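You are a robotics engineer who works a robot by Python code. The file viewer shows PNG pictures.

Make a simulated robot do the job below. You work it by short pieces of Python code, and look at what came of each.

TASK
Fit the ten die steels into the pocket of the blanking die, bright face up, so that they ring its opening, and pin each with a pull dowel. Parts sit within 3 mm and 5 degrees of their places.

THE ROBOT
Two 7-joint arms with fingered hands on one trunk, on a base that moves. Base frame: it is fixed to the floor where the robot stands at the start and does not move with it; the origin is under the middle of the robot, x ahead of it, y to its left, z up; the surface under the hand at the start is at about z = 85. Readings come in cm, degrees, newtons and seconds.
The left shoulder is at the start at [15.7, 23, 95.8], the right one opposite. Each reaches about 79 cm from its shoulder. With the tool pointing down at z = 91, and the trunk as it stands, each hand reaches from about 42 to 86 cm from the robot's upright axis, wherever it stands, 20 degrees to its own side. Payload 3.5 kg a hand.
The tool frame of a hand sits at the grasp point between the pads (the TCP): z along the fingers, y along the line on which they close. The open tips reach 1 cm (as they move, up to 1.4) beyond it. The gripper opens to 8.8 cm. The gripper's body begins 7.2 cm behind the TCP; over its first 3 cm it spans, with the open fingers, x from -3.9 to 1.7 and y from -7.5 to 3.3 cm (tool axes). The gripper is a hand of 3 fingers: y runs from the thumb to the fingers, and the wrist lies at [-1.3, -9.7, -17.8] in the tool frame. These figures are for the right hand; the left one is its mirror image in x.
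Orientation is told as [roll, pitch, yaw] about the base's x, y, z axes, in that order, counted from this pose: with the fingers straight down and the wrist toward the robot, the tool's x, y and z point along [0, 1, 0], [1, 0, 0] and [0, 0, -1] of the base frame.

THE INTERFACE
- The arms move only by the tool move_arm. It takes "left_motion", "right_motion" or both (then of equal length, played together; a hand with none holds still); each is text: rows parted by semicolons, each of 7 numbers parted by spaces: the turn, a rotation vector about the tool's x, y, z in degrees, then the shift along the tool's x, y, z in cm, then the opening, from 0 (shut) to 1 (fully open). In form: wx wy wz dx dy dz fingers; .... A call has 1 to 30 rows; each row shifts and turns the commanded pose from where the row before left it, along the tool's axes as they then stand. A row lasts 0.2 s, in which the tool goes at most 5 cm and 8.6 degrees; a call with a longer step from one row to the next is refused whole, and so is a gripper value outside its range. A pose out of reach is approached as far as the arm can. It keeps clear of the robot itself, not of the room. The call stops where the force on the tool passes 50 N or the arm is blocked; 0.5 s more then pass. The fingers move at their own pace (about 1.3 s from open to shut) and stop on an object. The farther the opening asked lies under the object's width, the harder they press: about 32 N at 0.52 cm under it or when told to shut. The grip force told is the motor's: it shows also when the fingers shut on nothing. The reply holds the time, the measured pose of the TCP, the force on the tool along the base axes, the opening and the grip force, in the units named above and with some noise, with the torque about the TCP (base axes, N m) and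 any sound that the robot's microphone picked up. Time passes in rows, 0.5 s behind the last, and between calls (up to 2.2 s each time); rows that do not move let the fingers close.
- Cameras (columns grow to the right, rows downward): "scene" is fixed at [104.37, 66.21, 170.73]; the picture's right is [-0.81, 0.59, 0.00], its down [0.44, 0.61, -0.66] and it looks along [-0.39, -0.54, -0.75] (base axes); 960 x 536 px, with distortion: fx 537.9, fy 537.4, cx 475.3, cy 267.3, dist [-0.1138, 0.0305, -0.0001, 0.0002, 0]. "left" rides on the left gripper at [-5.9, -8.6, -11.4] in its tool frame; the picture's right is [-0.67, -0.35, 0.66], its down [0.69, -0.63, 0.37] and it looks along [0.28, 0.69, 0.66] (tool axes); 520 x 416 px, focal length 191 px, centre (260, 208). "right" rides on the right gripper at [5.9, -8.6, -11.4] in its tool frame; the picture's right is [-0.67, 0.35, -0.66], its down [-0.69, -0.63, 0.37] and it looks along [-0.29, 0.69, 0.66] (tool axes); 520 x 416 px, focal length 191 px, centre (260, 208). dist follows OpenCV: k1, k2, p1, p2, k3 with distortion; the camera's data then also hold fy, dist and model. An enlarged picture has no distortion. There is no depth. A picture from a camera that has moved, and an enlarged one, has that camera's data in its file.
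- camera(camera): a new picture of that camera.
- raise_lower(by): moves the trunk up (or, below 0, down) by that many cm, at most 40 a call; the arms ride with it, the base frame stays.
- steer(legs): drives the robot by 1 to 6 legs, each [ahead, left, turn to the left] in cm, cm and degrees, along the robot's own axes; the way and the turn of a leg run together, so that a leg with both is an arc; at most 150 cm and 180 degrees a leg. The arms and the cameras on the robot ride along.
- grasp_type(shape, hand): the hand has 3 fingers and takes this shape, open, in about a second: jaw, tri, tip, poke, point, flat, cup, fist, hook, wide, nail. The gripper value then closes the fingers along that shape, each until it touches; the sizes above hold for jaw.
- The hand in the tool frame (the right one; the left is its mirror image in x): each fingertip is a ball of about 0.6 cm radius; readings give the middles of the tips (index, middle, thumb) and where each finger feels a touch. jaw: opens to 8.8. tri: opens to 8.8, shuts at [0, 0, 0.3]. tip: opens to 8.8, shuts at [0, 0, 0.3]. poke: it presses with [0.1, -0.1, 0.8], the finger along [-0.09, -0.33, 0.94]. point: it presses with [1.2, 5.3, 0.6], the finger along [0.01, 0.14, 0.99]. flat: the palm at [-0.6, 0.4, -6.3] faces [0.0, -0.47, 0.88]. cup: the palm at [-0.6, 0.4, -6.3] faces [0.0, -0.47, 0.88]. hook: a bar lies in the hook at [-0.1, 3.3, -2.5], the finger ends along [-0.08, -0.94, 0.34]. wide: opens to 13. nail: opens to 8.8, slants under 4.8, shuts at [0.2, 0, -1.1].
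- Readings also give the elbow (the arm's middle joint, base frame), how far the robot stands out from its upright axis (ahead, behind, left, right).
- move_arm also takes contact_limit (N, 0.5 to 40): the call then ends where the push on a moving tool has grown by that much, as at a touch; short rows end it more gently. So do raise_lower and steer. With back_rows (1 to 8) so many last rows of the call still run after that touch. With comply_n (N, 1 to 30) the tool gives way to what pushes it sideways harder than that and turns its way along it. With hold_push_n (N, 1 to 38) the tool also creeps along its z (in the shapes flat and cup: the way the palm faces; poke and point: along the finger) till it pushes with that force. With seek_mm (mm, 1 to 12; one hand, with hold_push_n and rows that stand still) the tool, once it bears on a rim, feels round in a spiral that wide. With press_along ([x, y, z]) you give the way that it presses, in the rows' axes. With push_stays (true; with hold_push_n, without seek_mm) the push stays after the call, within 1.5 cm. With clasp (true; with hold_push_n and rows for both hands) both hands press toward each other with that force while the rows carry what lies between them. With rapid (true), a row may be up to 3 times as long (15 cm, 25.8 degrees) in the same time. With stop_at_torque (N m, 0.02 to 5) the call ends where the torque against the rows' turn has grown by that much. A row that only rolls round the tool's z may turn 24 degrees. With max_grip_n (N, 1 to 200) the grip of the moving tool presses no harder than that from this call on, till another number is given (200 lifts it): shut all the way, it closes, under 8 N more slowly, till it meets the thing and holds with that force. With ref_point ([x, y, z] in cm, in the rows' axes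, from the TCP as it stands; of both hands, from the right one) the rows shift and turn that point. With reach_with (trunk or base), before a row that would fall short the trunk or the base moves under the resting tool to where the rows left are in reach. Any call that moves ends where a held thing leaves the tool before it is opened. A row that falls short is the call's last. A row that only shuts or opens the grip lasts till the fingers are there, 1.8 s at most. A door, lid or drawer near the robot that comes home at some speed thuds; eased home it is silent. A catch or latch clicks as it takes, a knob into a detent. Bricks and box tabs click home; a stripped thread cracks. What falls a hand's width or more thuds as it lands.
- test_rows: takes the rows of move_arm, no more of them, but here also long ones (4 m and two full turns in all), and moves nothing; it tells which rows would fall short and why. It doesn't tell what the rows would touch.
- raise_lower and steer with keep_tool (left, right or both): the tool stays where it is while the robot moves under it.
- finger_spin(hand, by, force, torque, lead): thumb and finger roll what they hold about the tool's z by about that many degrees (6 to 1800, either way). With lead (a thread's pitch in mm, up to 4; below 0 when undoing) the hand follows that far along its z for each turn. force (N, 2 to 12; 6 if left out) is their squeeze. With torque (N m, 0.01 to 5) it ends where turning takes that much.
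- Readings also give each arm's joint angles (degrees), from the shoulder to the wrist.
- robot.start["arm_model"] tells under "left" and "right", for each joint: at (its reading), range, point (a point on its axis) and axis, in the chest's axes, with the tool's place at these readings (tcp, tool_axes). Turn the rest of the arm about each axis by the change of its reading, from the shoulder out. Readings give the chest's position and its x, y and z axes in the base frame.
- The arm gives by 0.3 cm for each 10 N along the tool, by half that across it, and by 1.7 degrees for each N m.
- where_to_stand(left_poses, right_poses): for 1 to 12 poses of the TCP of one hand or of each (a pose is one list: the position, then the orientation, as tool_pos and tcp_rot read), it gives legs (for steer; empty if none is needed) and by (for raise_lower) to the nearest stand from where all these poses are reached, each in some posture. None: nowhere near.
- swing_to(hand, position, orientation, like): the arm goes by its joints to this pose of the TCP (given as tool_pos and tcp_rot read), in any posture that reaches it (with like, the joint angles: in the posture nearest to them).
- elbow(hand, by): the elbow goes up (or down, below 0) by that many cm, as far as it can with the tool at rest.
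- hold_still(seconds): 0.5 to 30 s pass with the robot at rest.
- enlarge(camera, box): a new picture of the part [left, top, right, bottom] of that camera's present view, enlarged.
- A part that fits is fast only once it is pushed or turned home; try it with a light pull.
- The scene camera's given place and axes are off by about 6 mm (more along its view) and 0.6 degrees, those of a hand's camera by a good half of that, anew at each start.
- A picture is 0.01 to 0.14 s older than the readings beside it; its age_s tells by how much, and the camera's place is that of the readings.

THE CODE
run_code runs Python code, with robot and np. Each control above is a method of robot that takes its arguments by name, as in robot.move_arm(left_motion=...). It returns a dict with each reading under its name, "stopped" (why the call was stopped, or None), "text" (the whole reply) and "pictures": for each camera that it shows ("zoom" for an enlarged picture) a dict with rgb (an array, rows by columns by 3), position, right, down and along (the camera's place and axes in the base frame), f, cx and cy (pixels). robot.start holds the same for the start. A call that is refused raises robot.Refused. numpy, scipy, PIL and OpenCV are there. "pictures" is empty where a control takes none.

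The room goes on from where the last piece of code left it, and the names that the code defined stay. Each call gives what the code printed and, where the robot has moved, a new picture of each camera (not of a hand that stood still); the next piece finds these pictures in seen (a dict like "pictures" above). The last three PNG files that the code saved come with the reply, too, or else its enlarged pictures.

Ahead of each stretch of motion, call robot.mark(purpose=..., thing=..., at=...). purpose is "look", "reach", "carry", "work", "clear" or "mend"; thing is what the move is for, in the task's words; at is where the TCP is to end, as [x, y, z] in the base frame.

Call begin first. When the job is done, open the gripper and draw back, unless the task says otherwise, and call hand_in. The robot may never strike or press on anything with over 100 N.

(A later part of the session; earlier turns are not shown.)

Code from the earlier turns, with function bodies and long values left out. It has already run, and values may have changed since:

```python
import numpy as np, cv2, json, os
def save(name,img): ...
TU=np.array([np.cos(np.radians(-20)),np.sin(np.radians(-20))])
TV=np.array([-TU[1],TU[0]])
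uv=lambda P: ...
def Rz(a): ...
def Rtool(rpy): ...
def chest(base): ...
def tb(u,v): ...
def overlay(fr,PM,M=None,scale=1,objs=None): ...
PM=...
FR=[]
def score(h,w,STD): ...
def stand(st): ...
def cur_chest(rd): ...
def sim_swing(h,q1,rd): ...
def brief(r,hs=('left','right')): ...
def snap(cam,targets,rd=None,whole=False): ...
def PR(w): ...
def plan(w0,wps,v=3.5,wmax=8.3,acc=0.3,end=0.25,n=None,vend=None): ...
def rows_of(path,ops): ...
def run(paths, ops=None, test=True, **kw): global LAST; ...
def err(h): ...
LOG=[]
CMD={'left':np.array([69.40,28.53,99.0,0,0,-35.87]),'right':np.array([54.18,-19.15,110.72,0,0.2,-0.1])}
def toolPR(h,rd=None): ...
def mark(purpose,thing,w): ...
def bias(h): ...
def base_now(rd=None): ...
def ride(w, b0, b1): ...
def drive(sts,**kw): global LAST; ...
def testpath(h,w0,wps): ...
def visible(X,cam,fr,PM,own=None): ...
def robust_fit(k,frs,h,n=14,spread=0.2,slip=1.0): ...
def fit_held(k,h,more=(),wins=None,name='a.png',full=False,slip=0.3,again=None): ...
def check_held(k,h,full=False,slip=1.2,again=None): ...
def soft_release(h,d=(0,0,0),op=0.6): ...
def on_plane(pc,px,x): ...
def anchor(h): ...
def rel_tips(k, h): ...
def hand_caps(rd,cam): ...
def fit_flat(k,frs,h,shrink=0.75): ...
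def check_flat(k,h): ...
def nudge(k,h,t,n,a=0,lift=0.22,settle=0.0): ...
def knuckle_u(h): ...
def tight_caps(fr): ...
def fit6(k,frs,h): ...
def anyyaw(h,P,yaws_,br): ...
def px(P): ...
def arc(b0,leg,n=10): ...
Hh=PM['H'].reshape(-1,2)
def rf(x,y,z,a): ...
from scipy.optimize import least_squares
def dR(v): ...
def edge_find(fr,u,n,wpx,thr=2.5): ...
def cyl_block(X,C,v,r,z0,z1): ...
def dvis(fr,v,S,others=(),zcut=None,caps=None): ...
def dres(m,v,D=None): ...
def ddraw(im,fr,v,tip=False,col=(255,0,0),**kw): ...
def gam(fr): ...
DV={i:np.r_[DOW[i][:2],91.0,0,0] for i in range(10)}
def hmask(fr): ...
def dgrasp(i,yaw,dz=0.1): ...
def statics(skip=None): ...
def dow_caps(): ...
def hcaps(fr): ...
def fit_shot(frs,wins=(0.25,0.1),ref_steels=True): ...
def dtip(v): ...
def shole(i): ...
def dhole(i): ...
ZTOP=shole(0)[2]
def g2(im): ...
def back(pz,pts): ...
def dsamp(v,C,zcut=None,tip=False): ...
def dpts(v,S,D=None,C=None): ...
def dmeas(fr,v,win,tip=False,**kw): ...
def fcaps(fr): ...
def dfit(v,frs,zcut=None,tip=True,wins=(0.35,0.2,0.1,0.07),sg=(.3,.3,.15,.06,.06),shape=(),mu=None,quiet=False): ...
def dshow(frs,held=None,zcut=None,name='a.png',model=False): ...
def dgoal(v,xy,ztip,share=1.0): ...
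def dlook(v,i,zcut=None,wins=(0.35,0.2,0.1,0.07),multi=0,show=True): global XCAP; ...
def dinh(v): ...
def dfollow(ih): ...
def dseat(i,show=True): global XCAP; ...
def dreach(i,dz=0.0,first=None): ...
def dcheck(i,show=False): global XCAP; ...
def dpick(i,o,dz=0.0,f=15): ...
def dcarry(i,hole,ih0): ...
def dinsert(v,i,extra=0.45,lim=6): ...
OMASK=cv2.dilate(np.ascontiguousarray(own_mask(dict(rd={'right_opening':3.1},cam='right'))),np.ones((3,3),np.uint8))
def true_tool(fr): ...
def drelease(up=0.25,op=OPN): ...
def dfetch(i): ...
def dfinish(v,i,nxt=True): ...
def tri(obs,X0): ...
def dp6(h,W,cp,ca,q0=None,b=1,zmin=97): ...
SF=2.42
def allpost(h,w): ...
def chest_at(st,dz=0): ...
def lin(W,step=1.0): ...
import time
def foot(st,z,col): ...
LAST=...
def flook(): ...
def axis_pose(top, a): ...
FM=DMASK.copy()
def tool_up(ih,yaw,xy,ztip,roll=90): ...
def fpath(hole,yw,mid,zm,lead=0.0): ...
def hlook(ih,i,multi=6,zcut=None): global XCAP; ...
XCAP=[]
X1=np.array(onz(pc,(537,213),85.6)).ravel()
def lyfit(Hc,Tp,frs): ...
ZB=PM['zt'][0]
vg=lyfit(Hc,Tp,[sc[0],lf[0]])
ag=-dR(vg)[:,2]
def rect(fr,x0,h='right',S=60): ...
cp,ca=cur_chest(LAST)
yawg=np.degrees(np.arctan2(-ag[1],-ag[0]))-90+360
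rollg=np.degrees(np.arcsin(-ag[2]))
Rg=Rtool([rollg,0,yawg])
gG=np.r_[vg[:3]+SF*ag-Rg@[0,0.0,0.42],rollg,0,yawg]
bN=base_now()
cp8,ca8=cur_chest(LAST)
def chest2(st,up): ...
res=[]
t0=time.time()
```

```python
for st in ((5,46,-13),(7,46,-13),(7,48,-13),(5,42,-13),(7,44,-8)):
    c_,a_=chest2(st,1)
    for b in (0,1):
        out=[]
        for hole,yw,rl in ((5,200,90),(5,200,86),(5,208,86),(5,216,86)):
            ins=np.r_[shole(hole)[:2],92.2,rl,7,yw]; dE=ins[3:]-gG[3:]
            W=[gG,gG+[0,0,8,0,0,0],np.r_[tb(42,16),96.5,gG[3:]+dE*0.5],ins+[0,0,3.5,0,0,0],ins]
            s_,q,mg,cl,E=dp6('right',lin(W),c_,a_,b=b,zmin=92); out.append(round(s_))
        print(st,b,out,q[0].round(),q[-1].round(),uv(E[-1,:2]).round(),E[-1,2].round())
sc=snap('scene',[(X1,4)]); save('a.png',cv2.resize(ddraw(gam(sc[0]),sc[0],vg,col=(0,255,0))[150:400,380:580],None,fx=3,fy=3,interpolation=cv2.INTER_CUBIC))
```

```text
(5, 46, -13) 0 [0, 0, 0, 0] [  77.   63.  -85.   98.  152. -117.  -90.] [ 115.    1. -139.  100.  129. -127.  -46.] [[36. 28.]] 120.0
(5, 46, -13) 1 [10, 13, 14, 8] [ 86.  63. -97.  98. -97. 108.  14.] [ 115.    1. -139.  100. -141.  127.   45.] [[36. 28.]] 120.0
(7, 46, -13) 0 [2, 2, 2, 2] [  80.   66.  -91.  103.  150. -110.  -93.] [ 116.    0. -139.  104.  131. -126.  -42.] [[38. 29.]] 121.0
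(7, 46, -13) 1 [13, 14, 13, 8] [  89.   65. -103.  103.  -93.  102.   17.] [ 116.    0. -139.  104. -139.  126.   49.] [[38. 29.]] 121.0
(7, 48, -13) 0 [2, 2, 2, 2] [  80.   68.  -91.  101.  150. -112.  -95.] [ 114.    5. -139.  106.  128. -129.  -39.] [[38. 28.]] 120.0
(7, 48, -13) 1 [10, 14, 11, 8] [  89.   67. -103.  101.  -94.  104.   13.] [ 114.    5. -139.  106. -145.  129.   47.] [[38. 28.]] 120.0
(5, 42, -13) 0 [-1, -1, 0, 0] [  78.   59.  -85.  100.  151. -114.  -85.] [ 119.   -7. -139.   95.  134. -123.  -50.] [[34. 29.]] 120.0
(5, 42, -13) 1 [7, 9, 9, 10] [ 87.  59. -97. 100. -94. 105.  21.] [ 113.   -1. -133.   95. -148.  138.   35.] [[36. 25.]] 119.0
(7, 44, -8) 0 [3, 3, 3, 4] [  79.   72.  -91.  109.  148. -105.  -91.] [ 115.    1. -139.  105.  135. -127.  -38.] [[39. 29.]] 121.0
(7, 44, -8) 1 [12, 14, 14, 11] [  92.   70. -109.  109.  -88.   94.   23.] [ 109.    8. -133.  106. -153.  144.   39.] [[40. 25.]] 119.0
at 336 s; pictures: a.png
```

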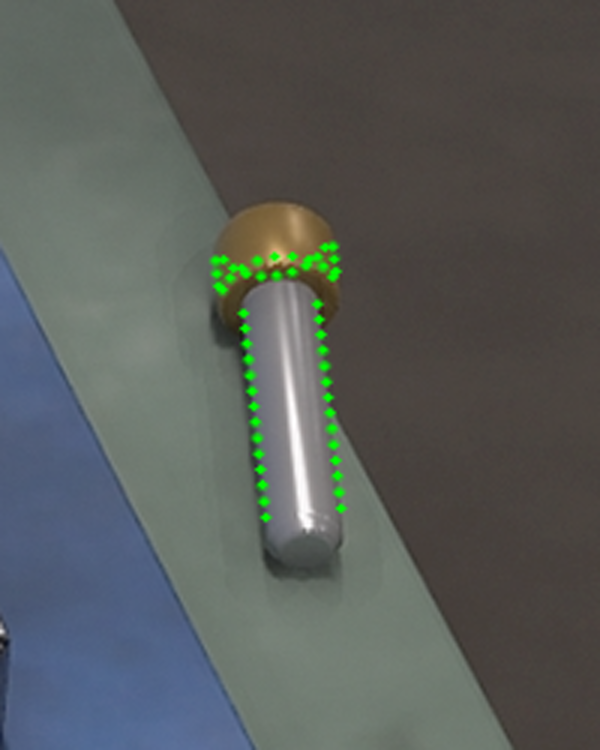

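```python
ST4=(6,46,-13)
c=CMD['right'].copy(); mark('mend','pull dowel',gG)
p=plan(c,[c+[0,0,3,0,0,0],c+np.r_[-3*TU,9,0,0,0]],v=2.5)
r=run({'right':p},{'right':0.27}); brief(r,['right'])
sc=snap('scene',[(X1,4)]); save('a.png',cv2.resize(ddraw(gam(sc[0]),sc[0],vg,col=(0,255,0))[150:400,380:580],None,fx=3,fy=3,interpolation=cv2.INTER_CUBIC))
hov=gG+[0,0,13,0,0,0]; b4=np.array(stand(ST4)); hov0=ride(hov,b4,base_now()); print(hov0,uv(hov0[:2]))
cp,ca=cur_chest(LAST); allpost('right',hov0)
```

```text
t 338.5 stopped None {}
right [42.27, -10.75, 103.65] [90.0, 8.9, -96.0] F [-0.5, -1.1, 0.1] T [0.02, 0.02, 0.0] open 2.31 grip 0.1 
   q [23.3, 24.5, 0.4, 113.8, 6.3, -57.1, 143.3] tips [[0.53, 1.87, 0.29], [-0.9, 1.85, 0.41], [0.0, -1.75, 0.15]]
   right joints allow a turn about the tool's z of [140.0, -40.0]
[ 23.55   4.33  99.02   3.97   0.   144.99] [[20.65 12.12]]
1 [ 127.   64. -133.  105.  -70.  102.    6.] mg 14 cl 10.8 elbow uv [9. 2.] 132.0
1 [ 119.   68. -121.  105.  -79.  109.    8.] mg 26 cl 11.8 elbow uv [8. 0.] 130.0
1 [ 111.   71. -109.  105.  -86.  116.    9.] mg 38 cl 12.5 elbow uv [ 7. -1.] 127.0
1 [102.  72. -97. 105. -93. 123.   9.] mg 39 cl 13.1 elbow uv [ 7. -2.] 125.0
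1 [  93.   72.  -85.  105. -101.  130.    8.] mg 34 cl 13.5 elbow uv [ 7. -3.] 122.0
1 [  84.   71.  -73.  105. -110.  139.    6.] mg 25 cl 13.8 elbow uv [ 7. -4.] 119.0
1 [  75.   69.  -61.  105. -122.  151.   -0.] mg 13 cl 13.9 elbow uv [ 7. -4.] 116.0
at 339 s; pictures: scene, right, a.png
```

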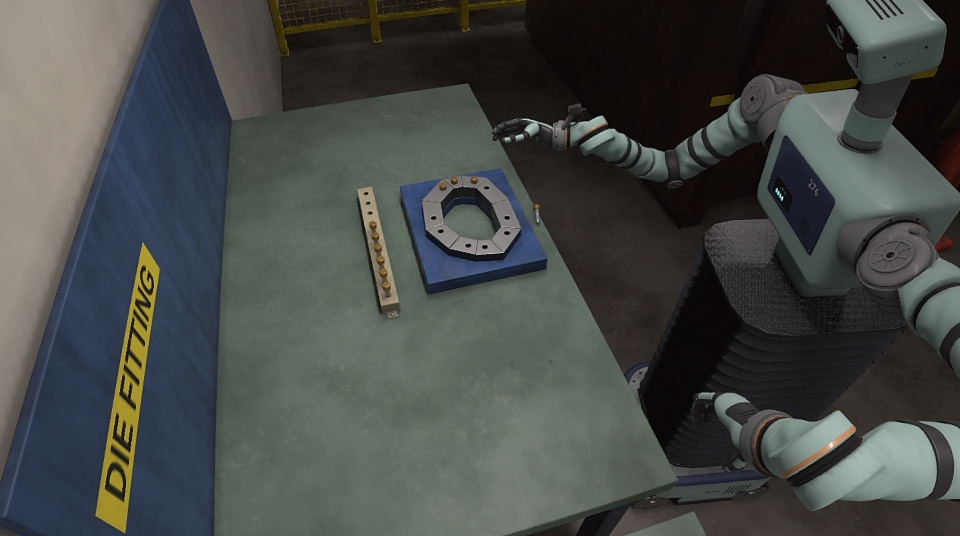

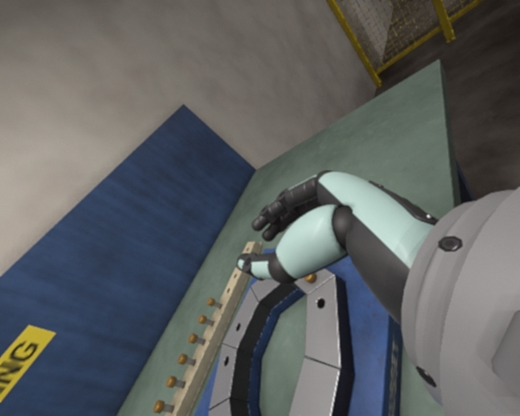

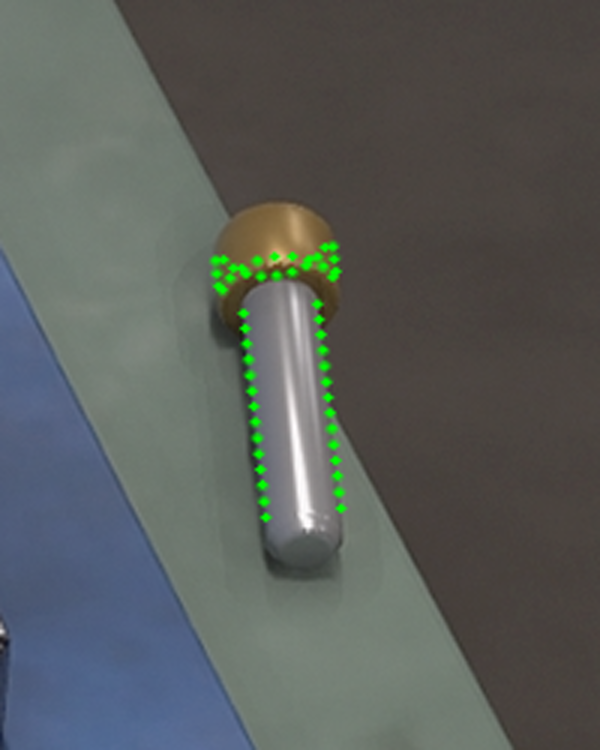

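```python
like=[102,72,-97,105,-93,123,9]
sim_swing('right',like,LAST)
```

```text
[ 42. -11. 104.] wrist [ 25.   1. 104.] z [ 1.  -0.1  0. ]
[ 49.   0. 113.] wrist [ 30.   4. 107.] z [1.  0.2 0. ]
[ 51.  12. 117.] wrist [ 33.   7. 110.] z [ 0.9  0.5 -0.1]
[ 49.  23. 115.] wrist [ 35.  10. 111.] z [ 0.8  0.6 -0.3]
[ 46.  28. 109.] wrist [ 36.  10. 112.] z [ 0.7  0.6 -0.5]
[ 41.  27. 102.] wrist [ 36.  10. 112.] z [ 0.5  0.5 -0.7]
[36. 20. 98.] wrist [ 36.   8. 113.] z [ 0.4  0.3 -0.9]
[30. 12. 97.] wrist [ 35.   5. 115.] z [ 0.2  0.1 -1. ]
[24.  4. 99.] wrist [ 33.   1. 117.] z [-0.  -0.1 -1. ]
at 339 s; pictures: none, as the robot has not moved
```

```python
mark('mend','pull dowel',gG)
r=robot.swing_to(hand='right',position=[float(x) for x in hov0[:3]],orientation=[float(x) for x in hov0[3:]],like=like); LAST=r; LOG.append(r['text']); CMD['right']=hov0.copy(); brief(r,['right']); err('right')
if not r['stopped'] and np.abs(bias('right')).max()<2:
    r=drive([ST4]); brief(r,['right']); anchor('right'); anchor('left')
    sc=snap('scene',[(X1,4)]); rr=snap('right',[(X1,10)]); 
    save('a.png',np.hstack([cv2.resize(ddraw(gam(f),f,vg,col=(0,255,0)),(int(f['p']['rgb'].shape[1]*536/f['p']['rgb'].shape[0]),536)) for f in sc+rr]))
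```

```text
t 342.8 stopped None {}
right [23.54, 4.3, 98.97] [3.8, 0.0, 145.0] F [-0.5, -0.5, 0.2] T [0.02, -0.04, 0.0] open 2.32 grip 0.0 
   q [101.1, 73.5, -95.5, 107.0, -93.9, 123.2, 9.9] tips [[0.53, 1.87, 0.29], [-0.9, 1.85, 0.41], [0.0, -1.75, 0.15]]
right meas-cmd [-0.01 -0.03 -0.05 -0.17  0.    0.01]
left meas-pred [ 0.04 -0.6  -0.33  0.2  -0.5  -0.3 ]
right meas-pred [ 0.   -0.35  0.08 -0.07 -0.3   0.01]
legs [[15.3, 2.9, -0.1]] stand [ 6.34 46.44] -12.700000000000003 gap 7.4
t 344.7 stopped None {}
right [38.53, -1.57, 99.1] [3.9, -0.3, 145.2] F [-0.2, 0.0, -0.6] T [-0.03, 0.02, 0.01] open 2.32 grip 0.1 
   q [101.1, 73.4, -95.5, 107.0, -93.8, 123.2, 9.9] tips [[0.53, 1.87, 0.29], [-0.9, 1.85, 0.41], [0.0, -1.75, 0.15]]
at 345 s; pictures: scene, right, left, a.png
```

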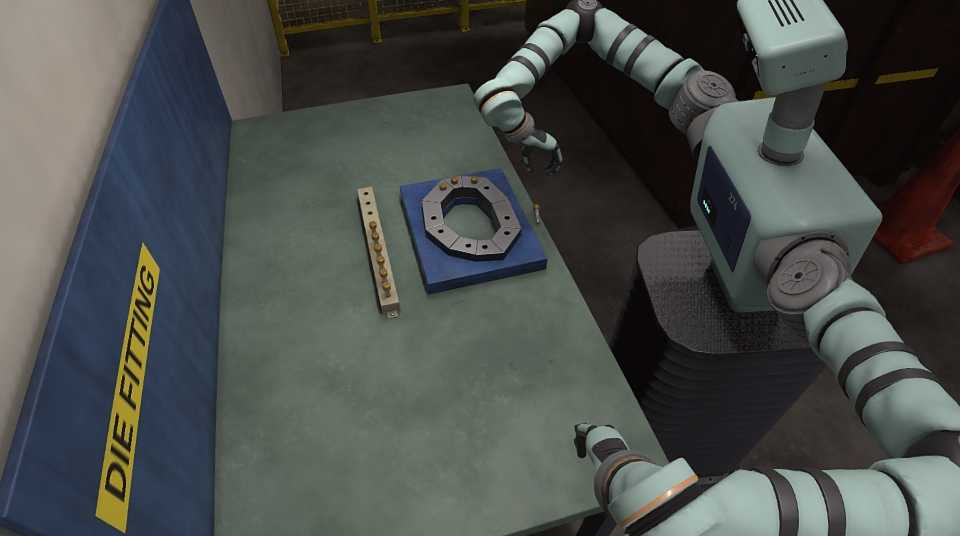

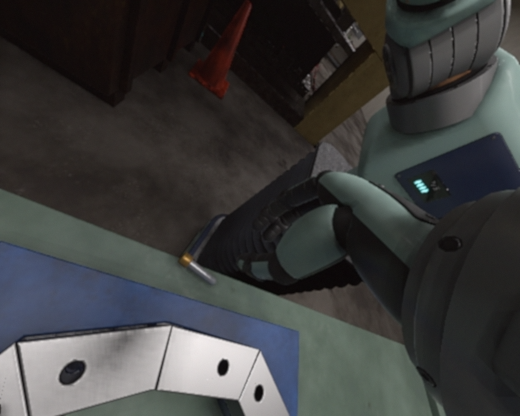

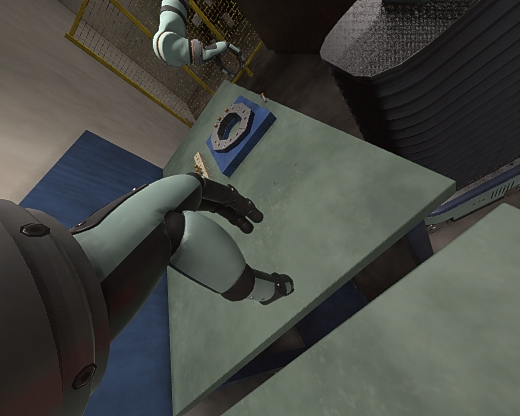

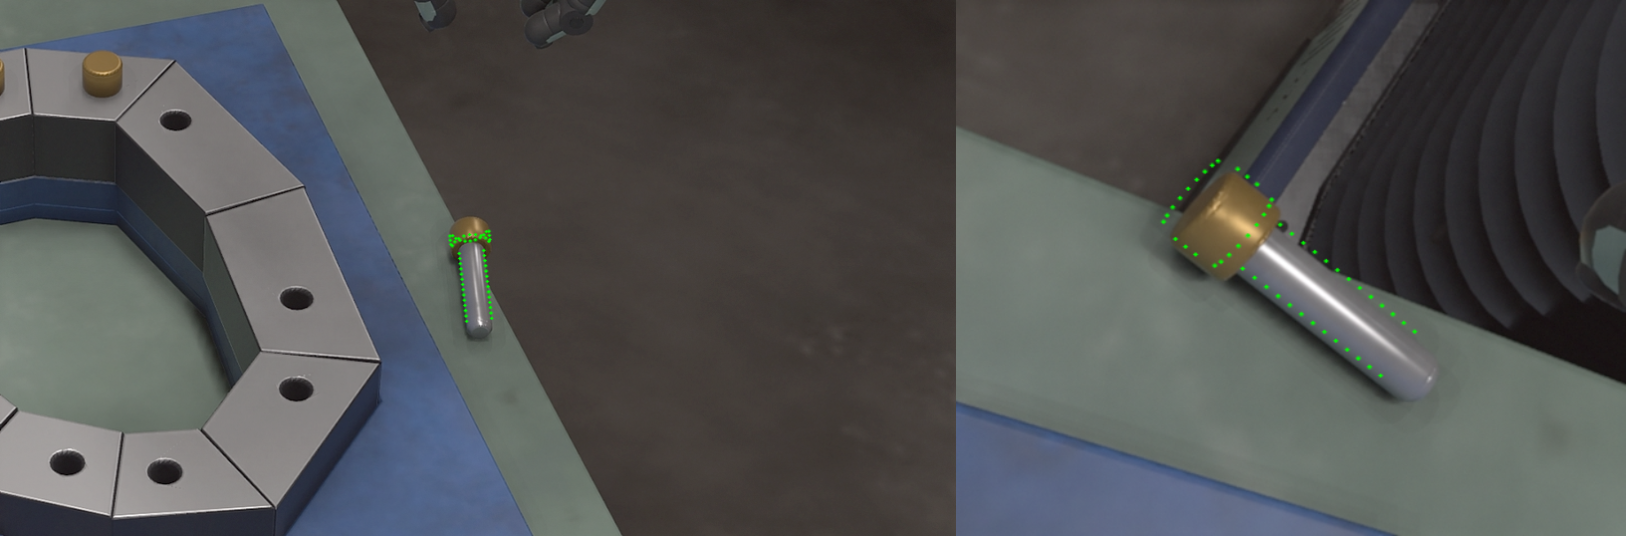

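```python
OM2=cv2.dilate(OMASK,np.ones((9,9),np.uint8))
def glook(show=True):
    global XCAP
    XCAP=[(vg[:3],dtip(vg),0.9)]
    rr=snap('right',[(vg[:3]+2.7*ag,7),(shole(4),16),(np.r_[tb(42,20),88],18)]); sc=snap('scene',[(X1,4)])
    for fr in rr: fr['dmask']=OMASK; fr['mask']=OM2
    print(fit_shot(rr)); return rr,sc
def lyfit2(v,frs,sg0=0.3):
    v0=v.copy()
    for win in (0.25,0.15,0.1,0.07):
        MM=[]
        for fr in frs:
            m=dmeas(fr,v,win,caps=fcaps(fr))
            if m is None: continue
            keep=(m['S'][:,0]==1)|(m['S'][:,0]==3)
            if fr['cam']=='right': keep|=(m['S'][:,0]==0)
            MM.append({k:(x[keep] if isinstance(x,np.ndarray) and len(x)==len(keep) else x) for k,x in m.items()})
        def f(x):
            z=dR(x)[:,2]; return np.concatenate([dres(m,x) for m in MM]+[(x[:3]-v0[:3])/sg0,[((x[:3]-1.15*z)[2]-ZB-0.03-0.78)/0.02,((x[:3]-5.3*z)[2]-ZB-0.03-0.49)/0.02]])
        s=least_squares(f,v,loss='cauchy'); v=s.x
    print('res',np.median(np.abs(s.fun)),'moved',v-v0); return v
def gshow(frs,v):
    ims=[cv2.resize(ddraw(overlay(fr,PM),fr,v,col=(0,255,0)),(int(fr['p']['rgb'].shape[1]*536/fr['p']['rgb'].shape[0]),536)) for fr in frs]; ims=[i[:,200:780] if i.shape[1]>800 else i for i in ims]; save('a.png',np.hstack(ims))
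rr,sc=glook(); vg=lyfit2(vg,[rr[0],sc[0]]); ag=-dR(vg)[:,2]; gshow([rr[0],rr[1],sc[0]],vg)
P,R=true_tool(rr[0]); print('true-meas',P-toolPR('right')[0],uv(vg[:2]),ag)
yawg=np.degrees(np.arctan2(-ag[1],-ag[0]))-90+360; rollg=np.degrees(np.arcsin(-ag[2])); Rg=Rtool([rollg,0,yawg])
gG=np.r_[vg[:3]+SF*ag-Rg@[0,0.15,0.42],rollg,0,yawg]; print(gG)
ins=np.r_[shole(5)[:2],92.2,87,7,204]; dE=ins[3:]-gG[3:]
W=lin([CMD['right'],gG,gG+[0,0,8,0,0,0],np.r_[tb(42,16),96.5,gG[3:]+dE*0.5],ins+[0,0,3.5,0,0,0],ins],step=0.8); print(len(W))
print(robot.test_rows(right_motion=rows_of(W,[0.27]*(len(W)-1)))['text'])
```

```text
(324, 0.5419634079738724)
res 0.5630749053288735 moved [ 0.01 -0.02  0.09 -0.03  0.04]
true-meas [-0.08 -0.22 -0.03] [[35.48  9.07]] [ 0.56  0.82 -0.12]
[ 37.96  -1.68  85.98   6.81   0.   145.38]
18
every row is in reach
right fingertips at the last pose, as now bent (base frame): [[48.9, 2.0, 92.5], [49.1, 2.0, 91.1], [52.2, 3.6, 92.4]]
at 345 s; pictures: scene, a.png
```

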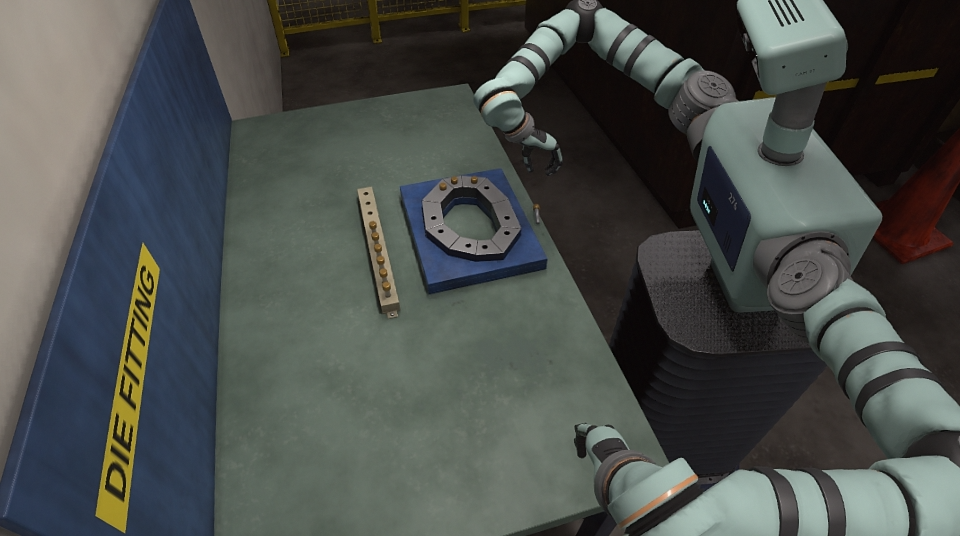

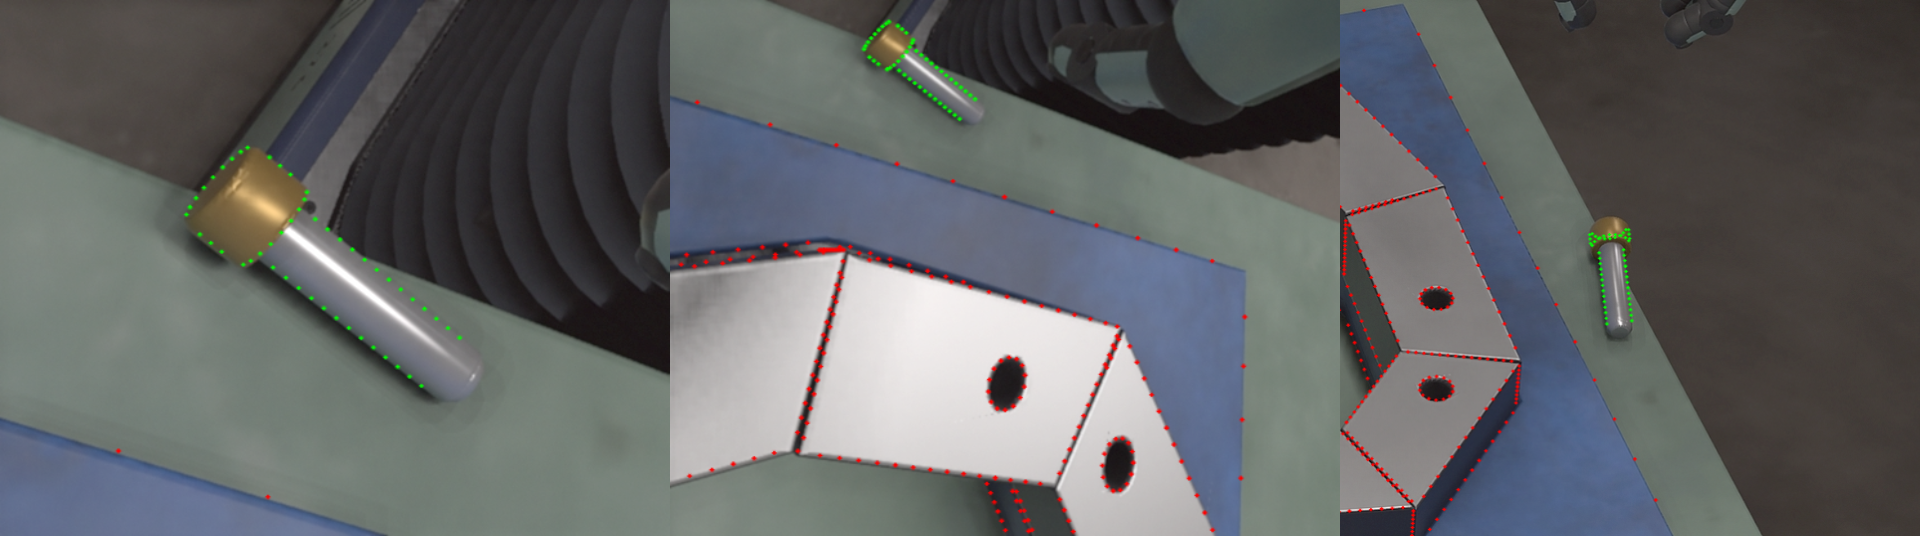

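```python
rollg=4.8; Rg=Rtool([rollg,0,yawg]); OT=np.array([0.0,0.05,0.52])
gG=np.r_[vg[:3]+SF*ag-Rg@OT,rollg,0,yawg]; near=gG+[0.08,0.2,1.6,0,0,0]; print(gG)
mark('mend','pull dowel',gG)
p=plan(CMD['right'],[near],v=2.0,acc=0.3,end=0.18)
r=run({'right':np.vstack([p,p[-1:],p[-1:]])}); brief(r,['right']); err('right')
rr,sc=glook(); vg2=lyfit2(vg,[rr[0],sc[0]]); P,R=true_tool(rr[0]); a2=-dR(vg2)[:,2]
o=R.T@(vg2[:3]+SF*a2-P); print('true-meas',P-toolPR('right')[0],'grip point',o,R.T@(vg[:3]+SF*ag-P),R.T@a2); gshow([rr[0],rr[1],sc[0]],vg2)
```

```text
[ 37.87  -1.63  86.08   4.8    0.   145.38]
t 347.3 stopped None {}
right [37.72, -1.58, 87.73] [4.4, -0.2, 145.1] F [0.6, 0.4, 0.2] T [-0.02, 0.0, 0.03] open 2.32 grip 0.0 
   q [87.0, 67.2, -96.6, 104.1, -96.9, 108.3, 16.4] tips [[0.53, 1.87, 0.29], [-0.9, 1.85, 0.41], [0.0, -1.75, 0.15]]
   left_mean force [0.29, 0.07, 0.21]
   right_mean force [0.7, -0.1, -0.21]
   right joints allow a turn about the tool's z of [110.0, -140.0]
right meas-cmd [-0.23 -0.15  0.05 -0.4  -0.2  -0.28]
(76, 0.751318898952357)
res 0.31971140254836117 moved [ 0.06  0.06 -0.04  0.02 -0.02]
true-meas [-0.   -0.   -0.06] grip point [-0.26 -0.12  2.07] [-0.17 -0.11  2.1 ] [-1.    0.    0.01]
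at 347 s; pictures: scene, right, a.png
```

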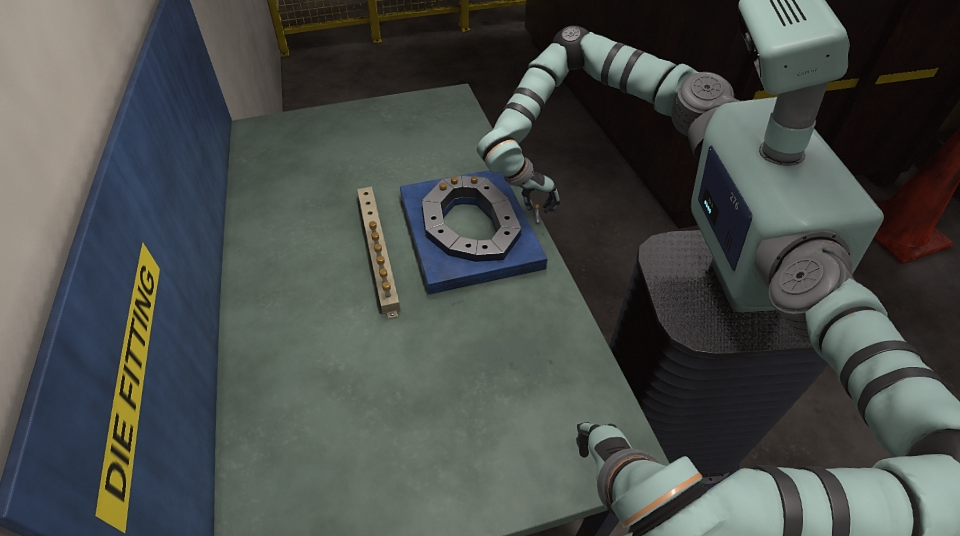

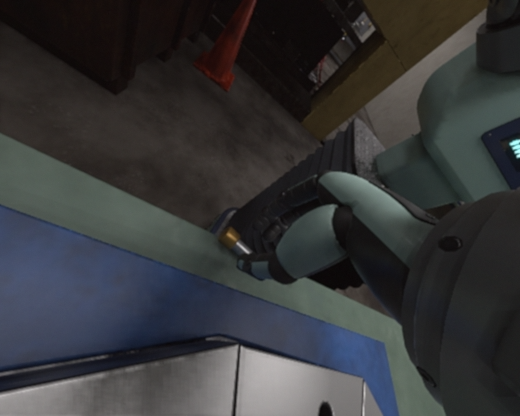

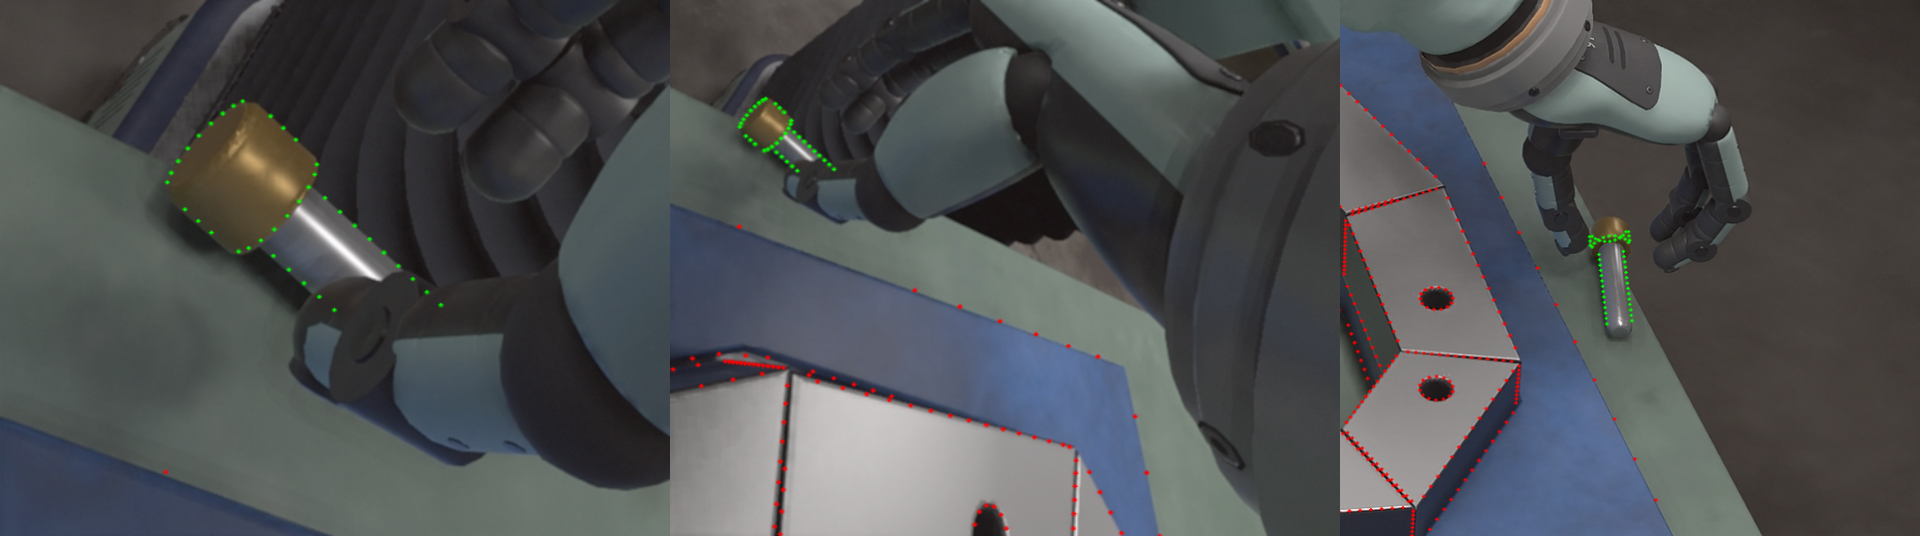

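```python
vg=vg2; ag=a2; c=CMD['right'].copy(); d=R@(o-OT); g=c+np.r_[d,0,0,0]; print(d)
p=plan(c,[c+np.r_[d[:2]*0.9,d[2]*0.4,0,0,0],g],v=0.45,acc=0.5,end=0.25)
r=run({'right':np.vstack([p,p[-1:],p[-1:]])},test=False); brief(r,['right']); err('right')
rr,sc=glook(); vg2=lyfit2(vg,[rr[0],sc[0]]); P,R=true_tool(rr[0]); a2=-dR(vg2)[:,2]
o=R.T@(vg2[:3]+SF*a2-P); print('true-meas',P-toolPR('right')[0],'grip point',o,R.T@(vg[:3]+SF*ag-P),R.T@a2); gshow([rr[0],rr[1],sc[0]],vg2)
```

```text
[ 0.22  0.02 -1.57]
t 348.9 stopped None {}
right [37.88, -1.56, 86.02] [4.4, -0.2, 145.1] F [0.2, -0.7, 0.8] T [0.02, -0.01, -0.02] open 2.32 grip 0.1 
   q [85.1, 65.7, -96.8, 102.6, -97.4, 106.5, 16.8] tips [[0.53, 1.87, 0.29], [-0.9, 1.85, 0.41], [0.0, -1.75, 0.15]]
   left_mean force [-0.22, 0.9, 0.1]
   right_mean force [-0.1, 0.04, -0.2]
   right joints allow a turn about the tool's z of [110.0, -140.0]
right meas-cmd [-0.29 -0.16 -0.1  -0.4  -0.2  -0.28]
(61, 0.5622332708908152)
res 0.5662717708549538 moved [-0.03  0.04 -0.19  0.03 -0.05]
true-meas [-0.03  0.   -0.09] grip point [-0.06 -0.02  0.4 ] [-0.03 -0.03  0.34] [-1.   -0.01 -0.04]
at 349 s; pictures: scene, right, a.png
```

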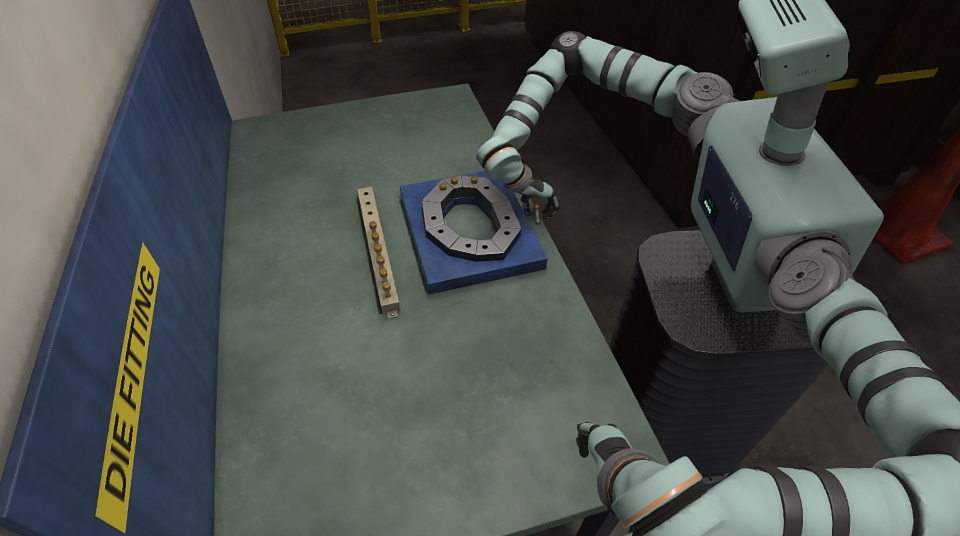

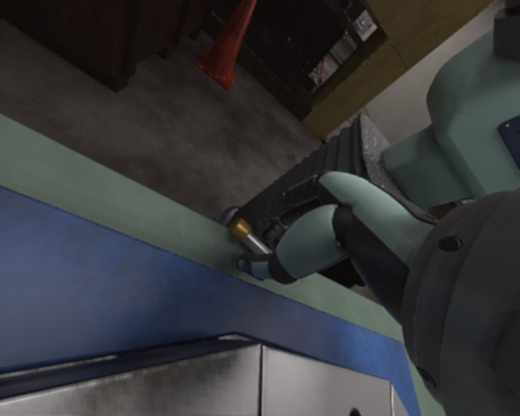

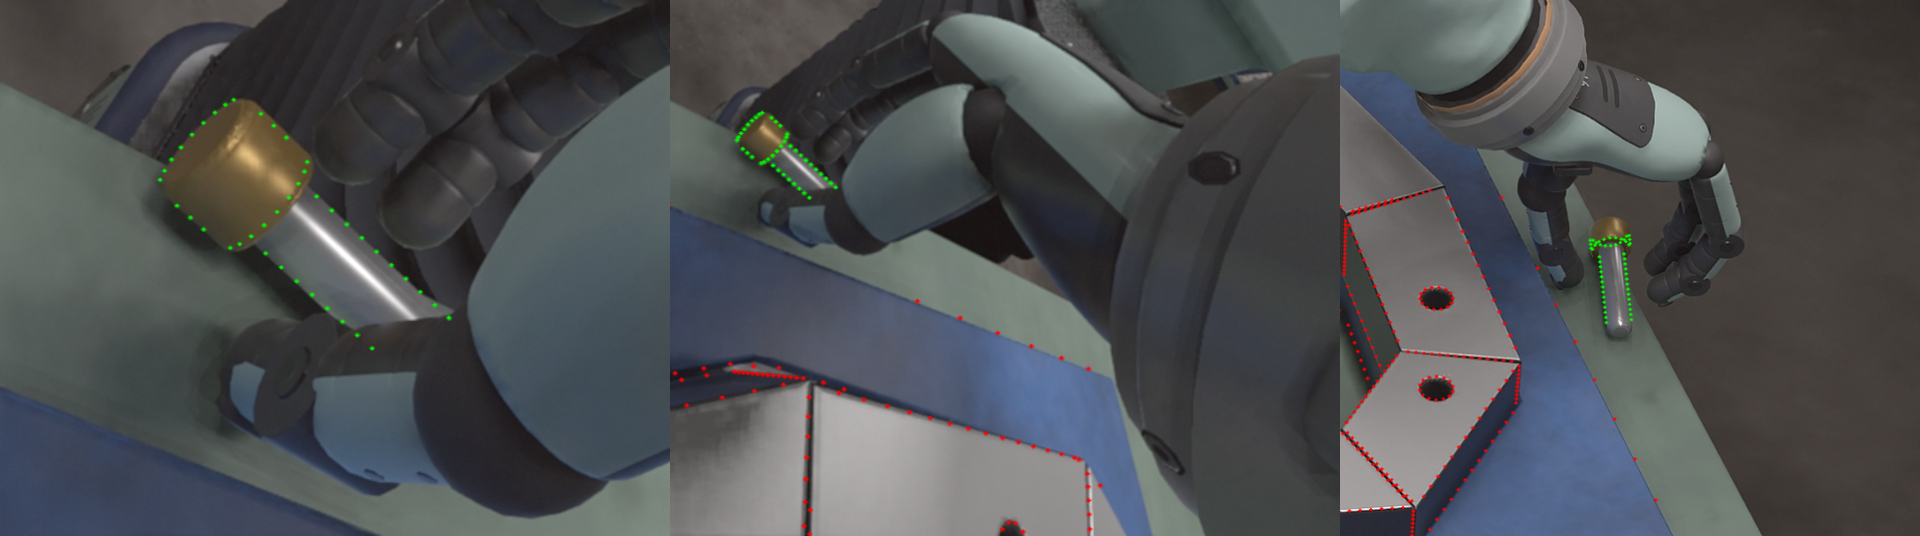

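```python
d=R@np.array([-0.03,-0.15,-0.13]); print(d)
c=CMD['right'].copy(); c1=c+np.r_[d,0,0,0]
r=run({'right':np.array([c,c1,c1,c1,c1])},{'right':[0.27,0.27,0,0]},test=False,max_grip_n=4.5); brief(r,['right']); err('right')
rr,sc=glook(); P,R=true_tool(rr[0]); rr[0]['dmask']=FM
best_=[]
for ang in (0,4,8,12):
  for y0 in (-0.2,-0.4):
    a_t=np.array([-np.cos(np.radians(ang)),np.sin(np.radians(ang)),0]); top=np.array([-0.05,y0,0.45])-2.42*a_t
    best_.append(dfit(axis_pose(P+R@top,R@a_t),[rr[0],sc[0]],tip=True,quiet=True,wins=(0.25,0.15,0.1,0.07),sg=(.2,.2,.2,.1,.1)))
print([round(b[1]) for b in best_]); vh=max(best_,key=lambda b:b[1])[0]
IHF=(R.T@(vh[:3]-P),R.T@dR(vh)[:,2]); print(IHF,'tip',R.T@(dtip(vh)-P),uv(vh[:2]))
dshow([rr[0],sc[0]],vh)
```

```text
[ 0.15 -0.05  0.13]
t 351.0 stopped None {}
right [37.94, -1.43, 86.03] [4.4, -0.2, 145.1] F [-0.2, -0.5, 0.1] T [0.0, 0.0, -0.02] open 0.61 grip 4.5 
   q [85.3, 65.4, -96.7, 102.4, -97.3, 106.7, 16.8] tips [[0.49, 0.79, 0.38], [-0.86, 1.06, 0.35], [-0.15, -1.17, 0.24]]
   left_mean force [-0.21, 0.25, -0.12]
   right_mean force [0.01, 0.14, 0.23]
   right_touch [[0.45, 0.29, 0.37], [-0.96, 0.53, 0.23], [-0.13, -0.59, 0.33]]
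   right joints allow a turn about the tool's z of [110.0, -140.0]
right meas-cmd [-0.38  0.03 -0.22 -0.4  -0.2  -0.28]
(62, 0.6405095614666132)
[53, 30, 53, 36, 53, 29, 53, 29]
(array([ 2.47, -0.37,  0.46]), array([ 0.99, -0.11, -0.03])) tip [-3.21  0.26  0.63] [[35.93  9.11]]
at 351 s; pictures: scene, right, a.png
```

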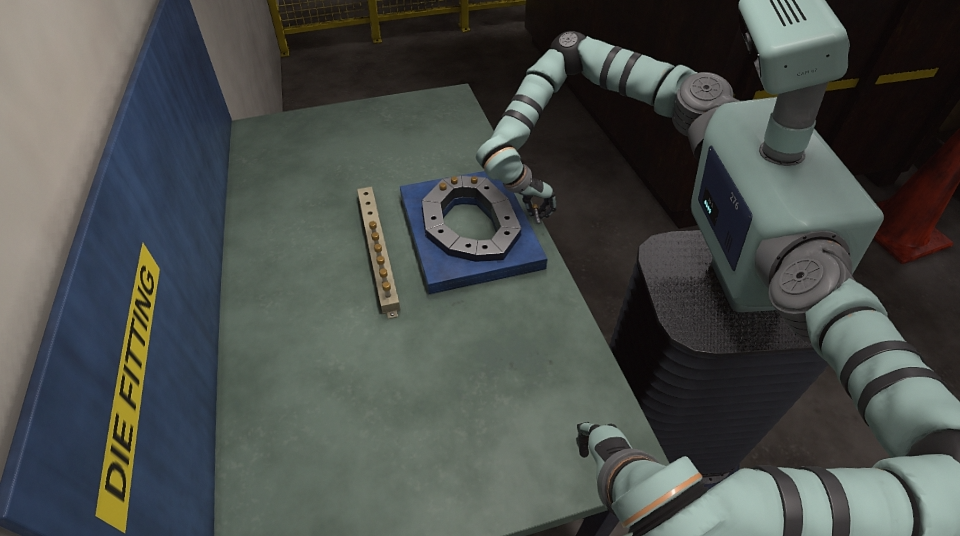

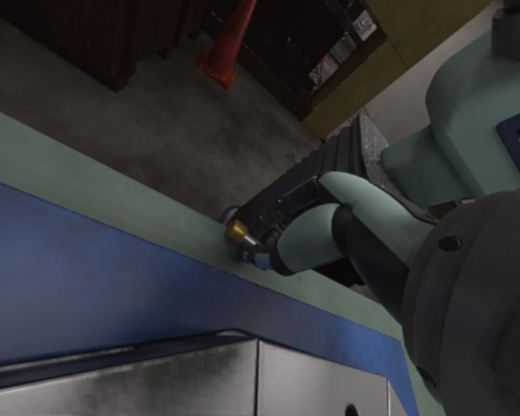

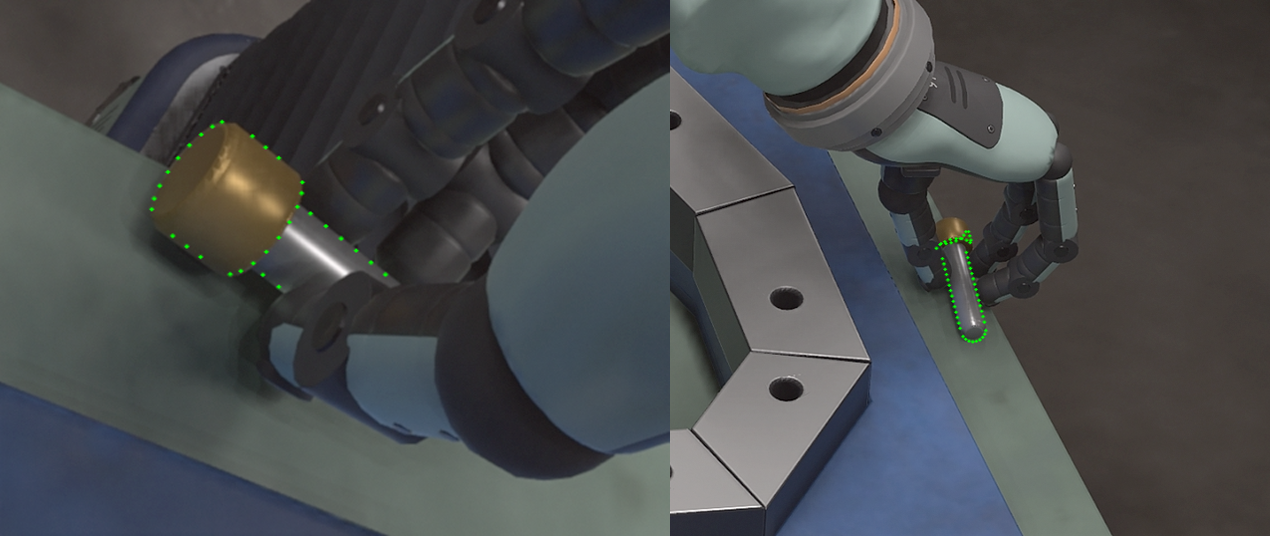

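```python
c=CMD['right'].copy(); b_=bias('right'); tg=tool_up(IHF,204,shole(5),ZTOP+1.1); tg[3]-=2; tg[:3]-=b_[:3]*0.6; dE=tg[3:]-c[3:]; print(tg)
w1=c+np.r_[0.15*TU,2.5,0,0,0]; w2=np.r_[c[:2]+2.2*TU+1*TV,93.0,c[3:]+0.08*dE]; w3=np.r_[tb(43.5,16.5),96.0,c[3:]+0.5*dE]; w4=np.r_[tg[:2],95.5,c[3:]+0.93*dE]
pth=plan(c,[w1,w2,w3,w4,tg],v=1.3,wmax=5.5,acc=0.25,end=0.22); print(len(pth))
low=[]
for w in pth:
    P,R=PR(w); low.append([*uv(P[:2])[0],min((P+R@IHF[0])[2]-0.8,(P+R@(IHF[0]-5.7*IHF[1]))[2]),(P+R@[0,-3.3,-2.5])[2],uv((P+R@[0,-3.3,-2.5])[:2])[0,0],(P+R@[5.9,-8.6,-11.4])[2]-2])
print(np.array(low)[::2])
mark('mend','pull dowel',tg-[0,0,2.6,0,0,0])
r=run({'right':pth},max_grip_n=4.5); brief(r,['right']); err('right')
if not r['stopped']: v,ih=hlook(IHF,5,multi=10)
```

```text
[ 50.64   3.59  94.74  86.28   6.3  203.91]
27
[[ 36.51  11.74  85.19  88.74  39.75  96.1 ]
 [ 36.55  11.71  86.16  89.7   39.79  97.07]
 [ 36.79  11.8   88.41  91.95  40.04  99.34]
 [ 37.83  12.29  90.68  94.25  41.12 101.93]
 [ 39.35  13.12  92.24  96.12  42.67 104.27]
 [ 40.74  14.1   92.92  97.15  44.   105.78]
 [ 41.92  15.06  93.26  97.73  45.01 106.6 ]
 [ 43.    16.01  93.35  97.97  45.81 106.81]
 [ 43.96  17.02  93.13  97.8   46.42 106.35]
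 [ 44.84  18.21  92.87  97.46  46.88 105.48]
 [ 45.62  19.43  92.62  97.05  47.21 104.3 ]
 [ 46.23  20.47  92.38  96.54  47.35 102.83]
 [ 46.36  20.69  92.02  95.91  47.13 101.32]
 [ 46.36  20.69  91.51  95.26  46.98 100.27]]
t 356.4 stopped None {}
right [50.38, 3.39, 94.65] [86.2, 6.3, -156.3] F [-0.2, 0.6, -0.1] T [0.02, 0.02, 0.0] open 0.69 grip 4.3 
   q [115.8, 4.3, -133.5, 97.7, -138.7, 139.0, 35.9] tips [[0.49, 0.73, 0.34], [-0.95, 1.02, 0.3], [-0.04, -0.95, 0.21]]
   right_touch [[0.45, 0.32, 0.46], [-0.96, 0.51, 0.38], [0.05, -0.63, 0.43]]
   right joints allow a turn about the tool's z of [100.0, -10.0]
right meas-cmd [-0.26 -0.2  -0.09 -0.08  0.   -0.21]
(848, 0.6703458112494904) (314, 0.5257723514329361)
[54, 54, 54, 54, 54, 54, 54, 54, 54, 54]
dowel fit n [(31, 31), (42, 42)] score 54 res 0.67 sd [0.01 0.02 0.01] [0.2  0.16] []
in hand (array([ 2.41, -0.37,  0.51]), array([ 0.99, -0.1 , -0.02])) true-meas [ 0.02  0.15 -0.03]
tilt [2.85 0.61] tip off steel hole [-0.01  0.1   1.02] off die hole [-0.03  0.09]
at 356 s; pictures: scene, right, a.png
```

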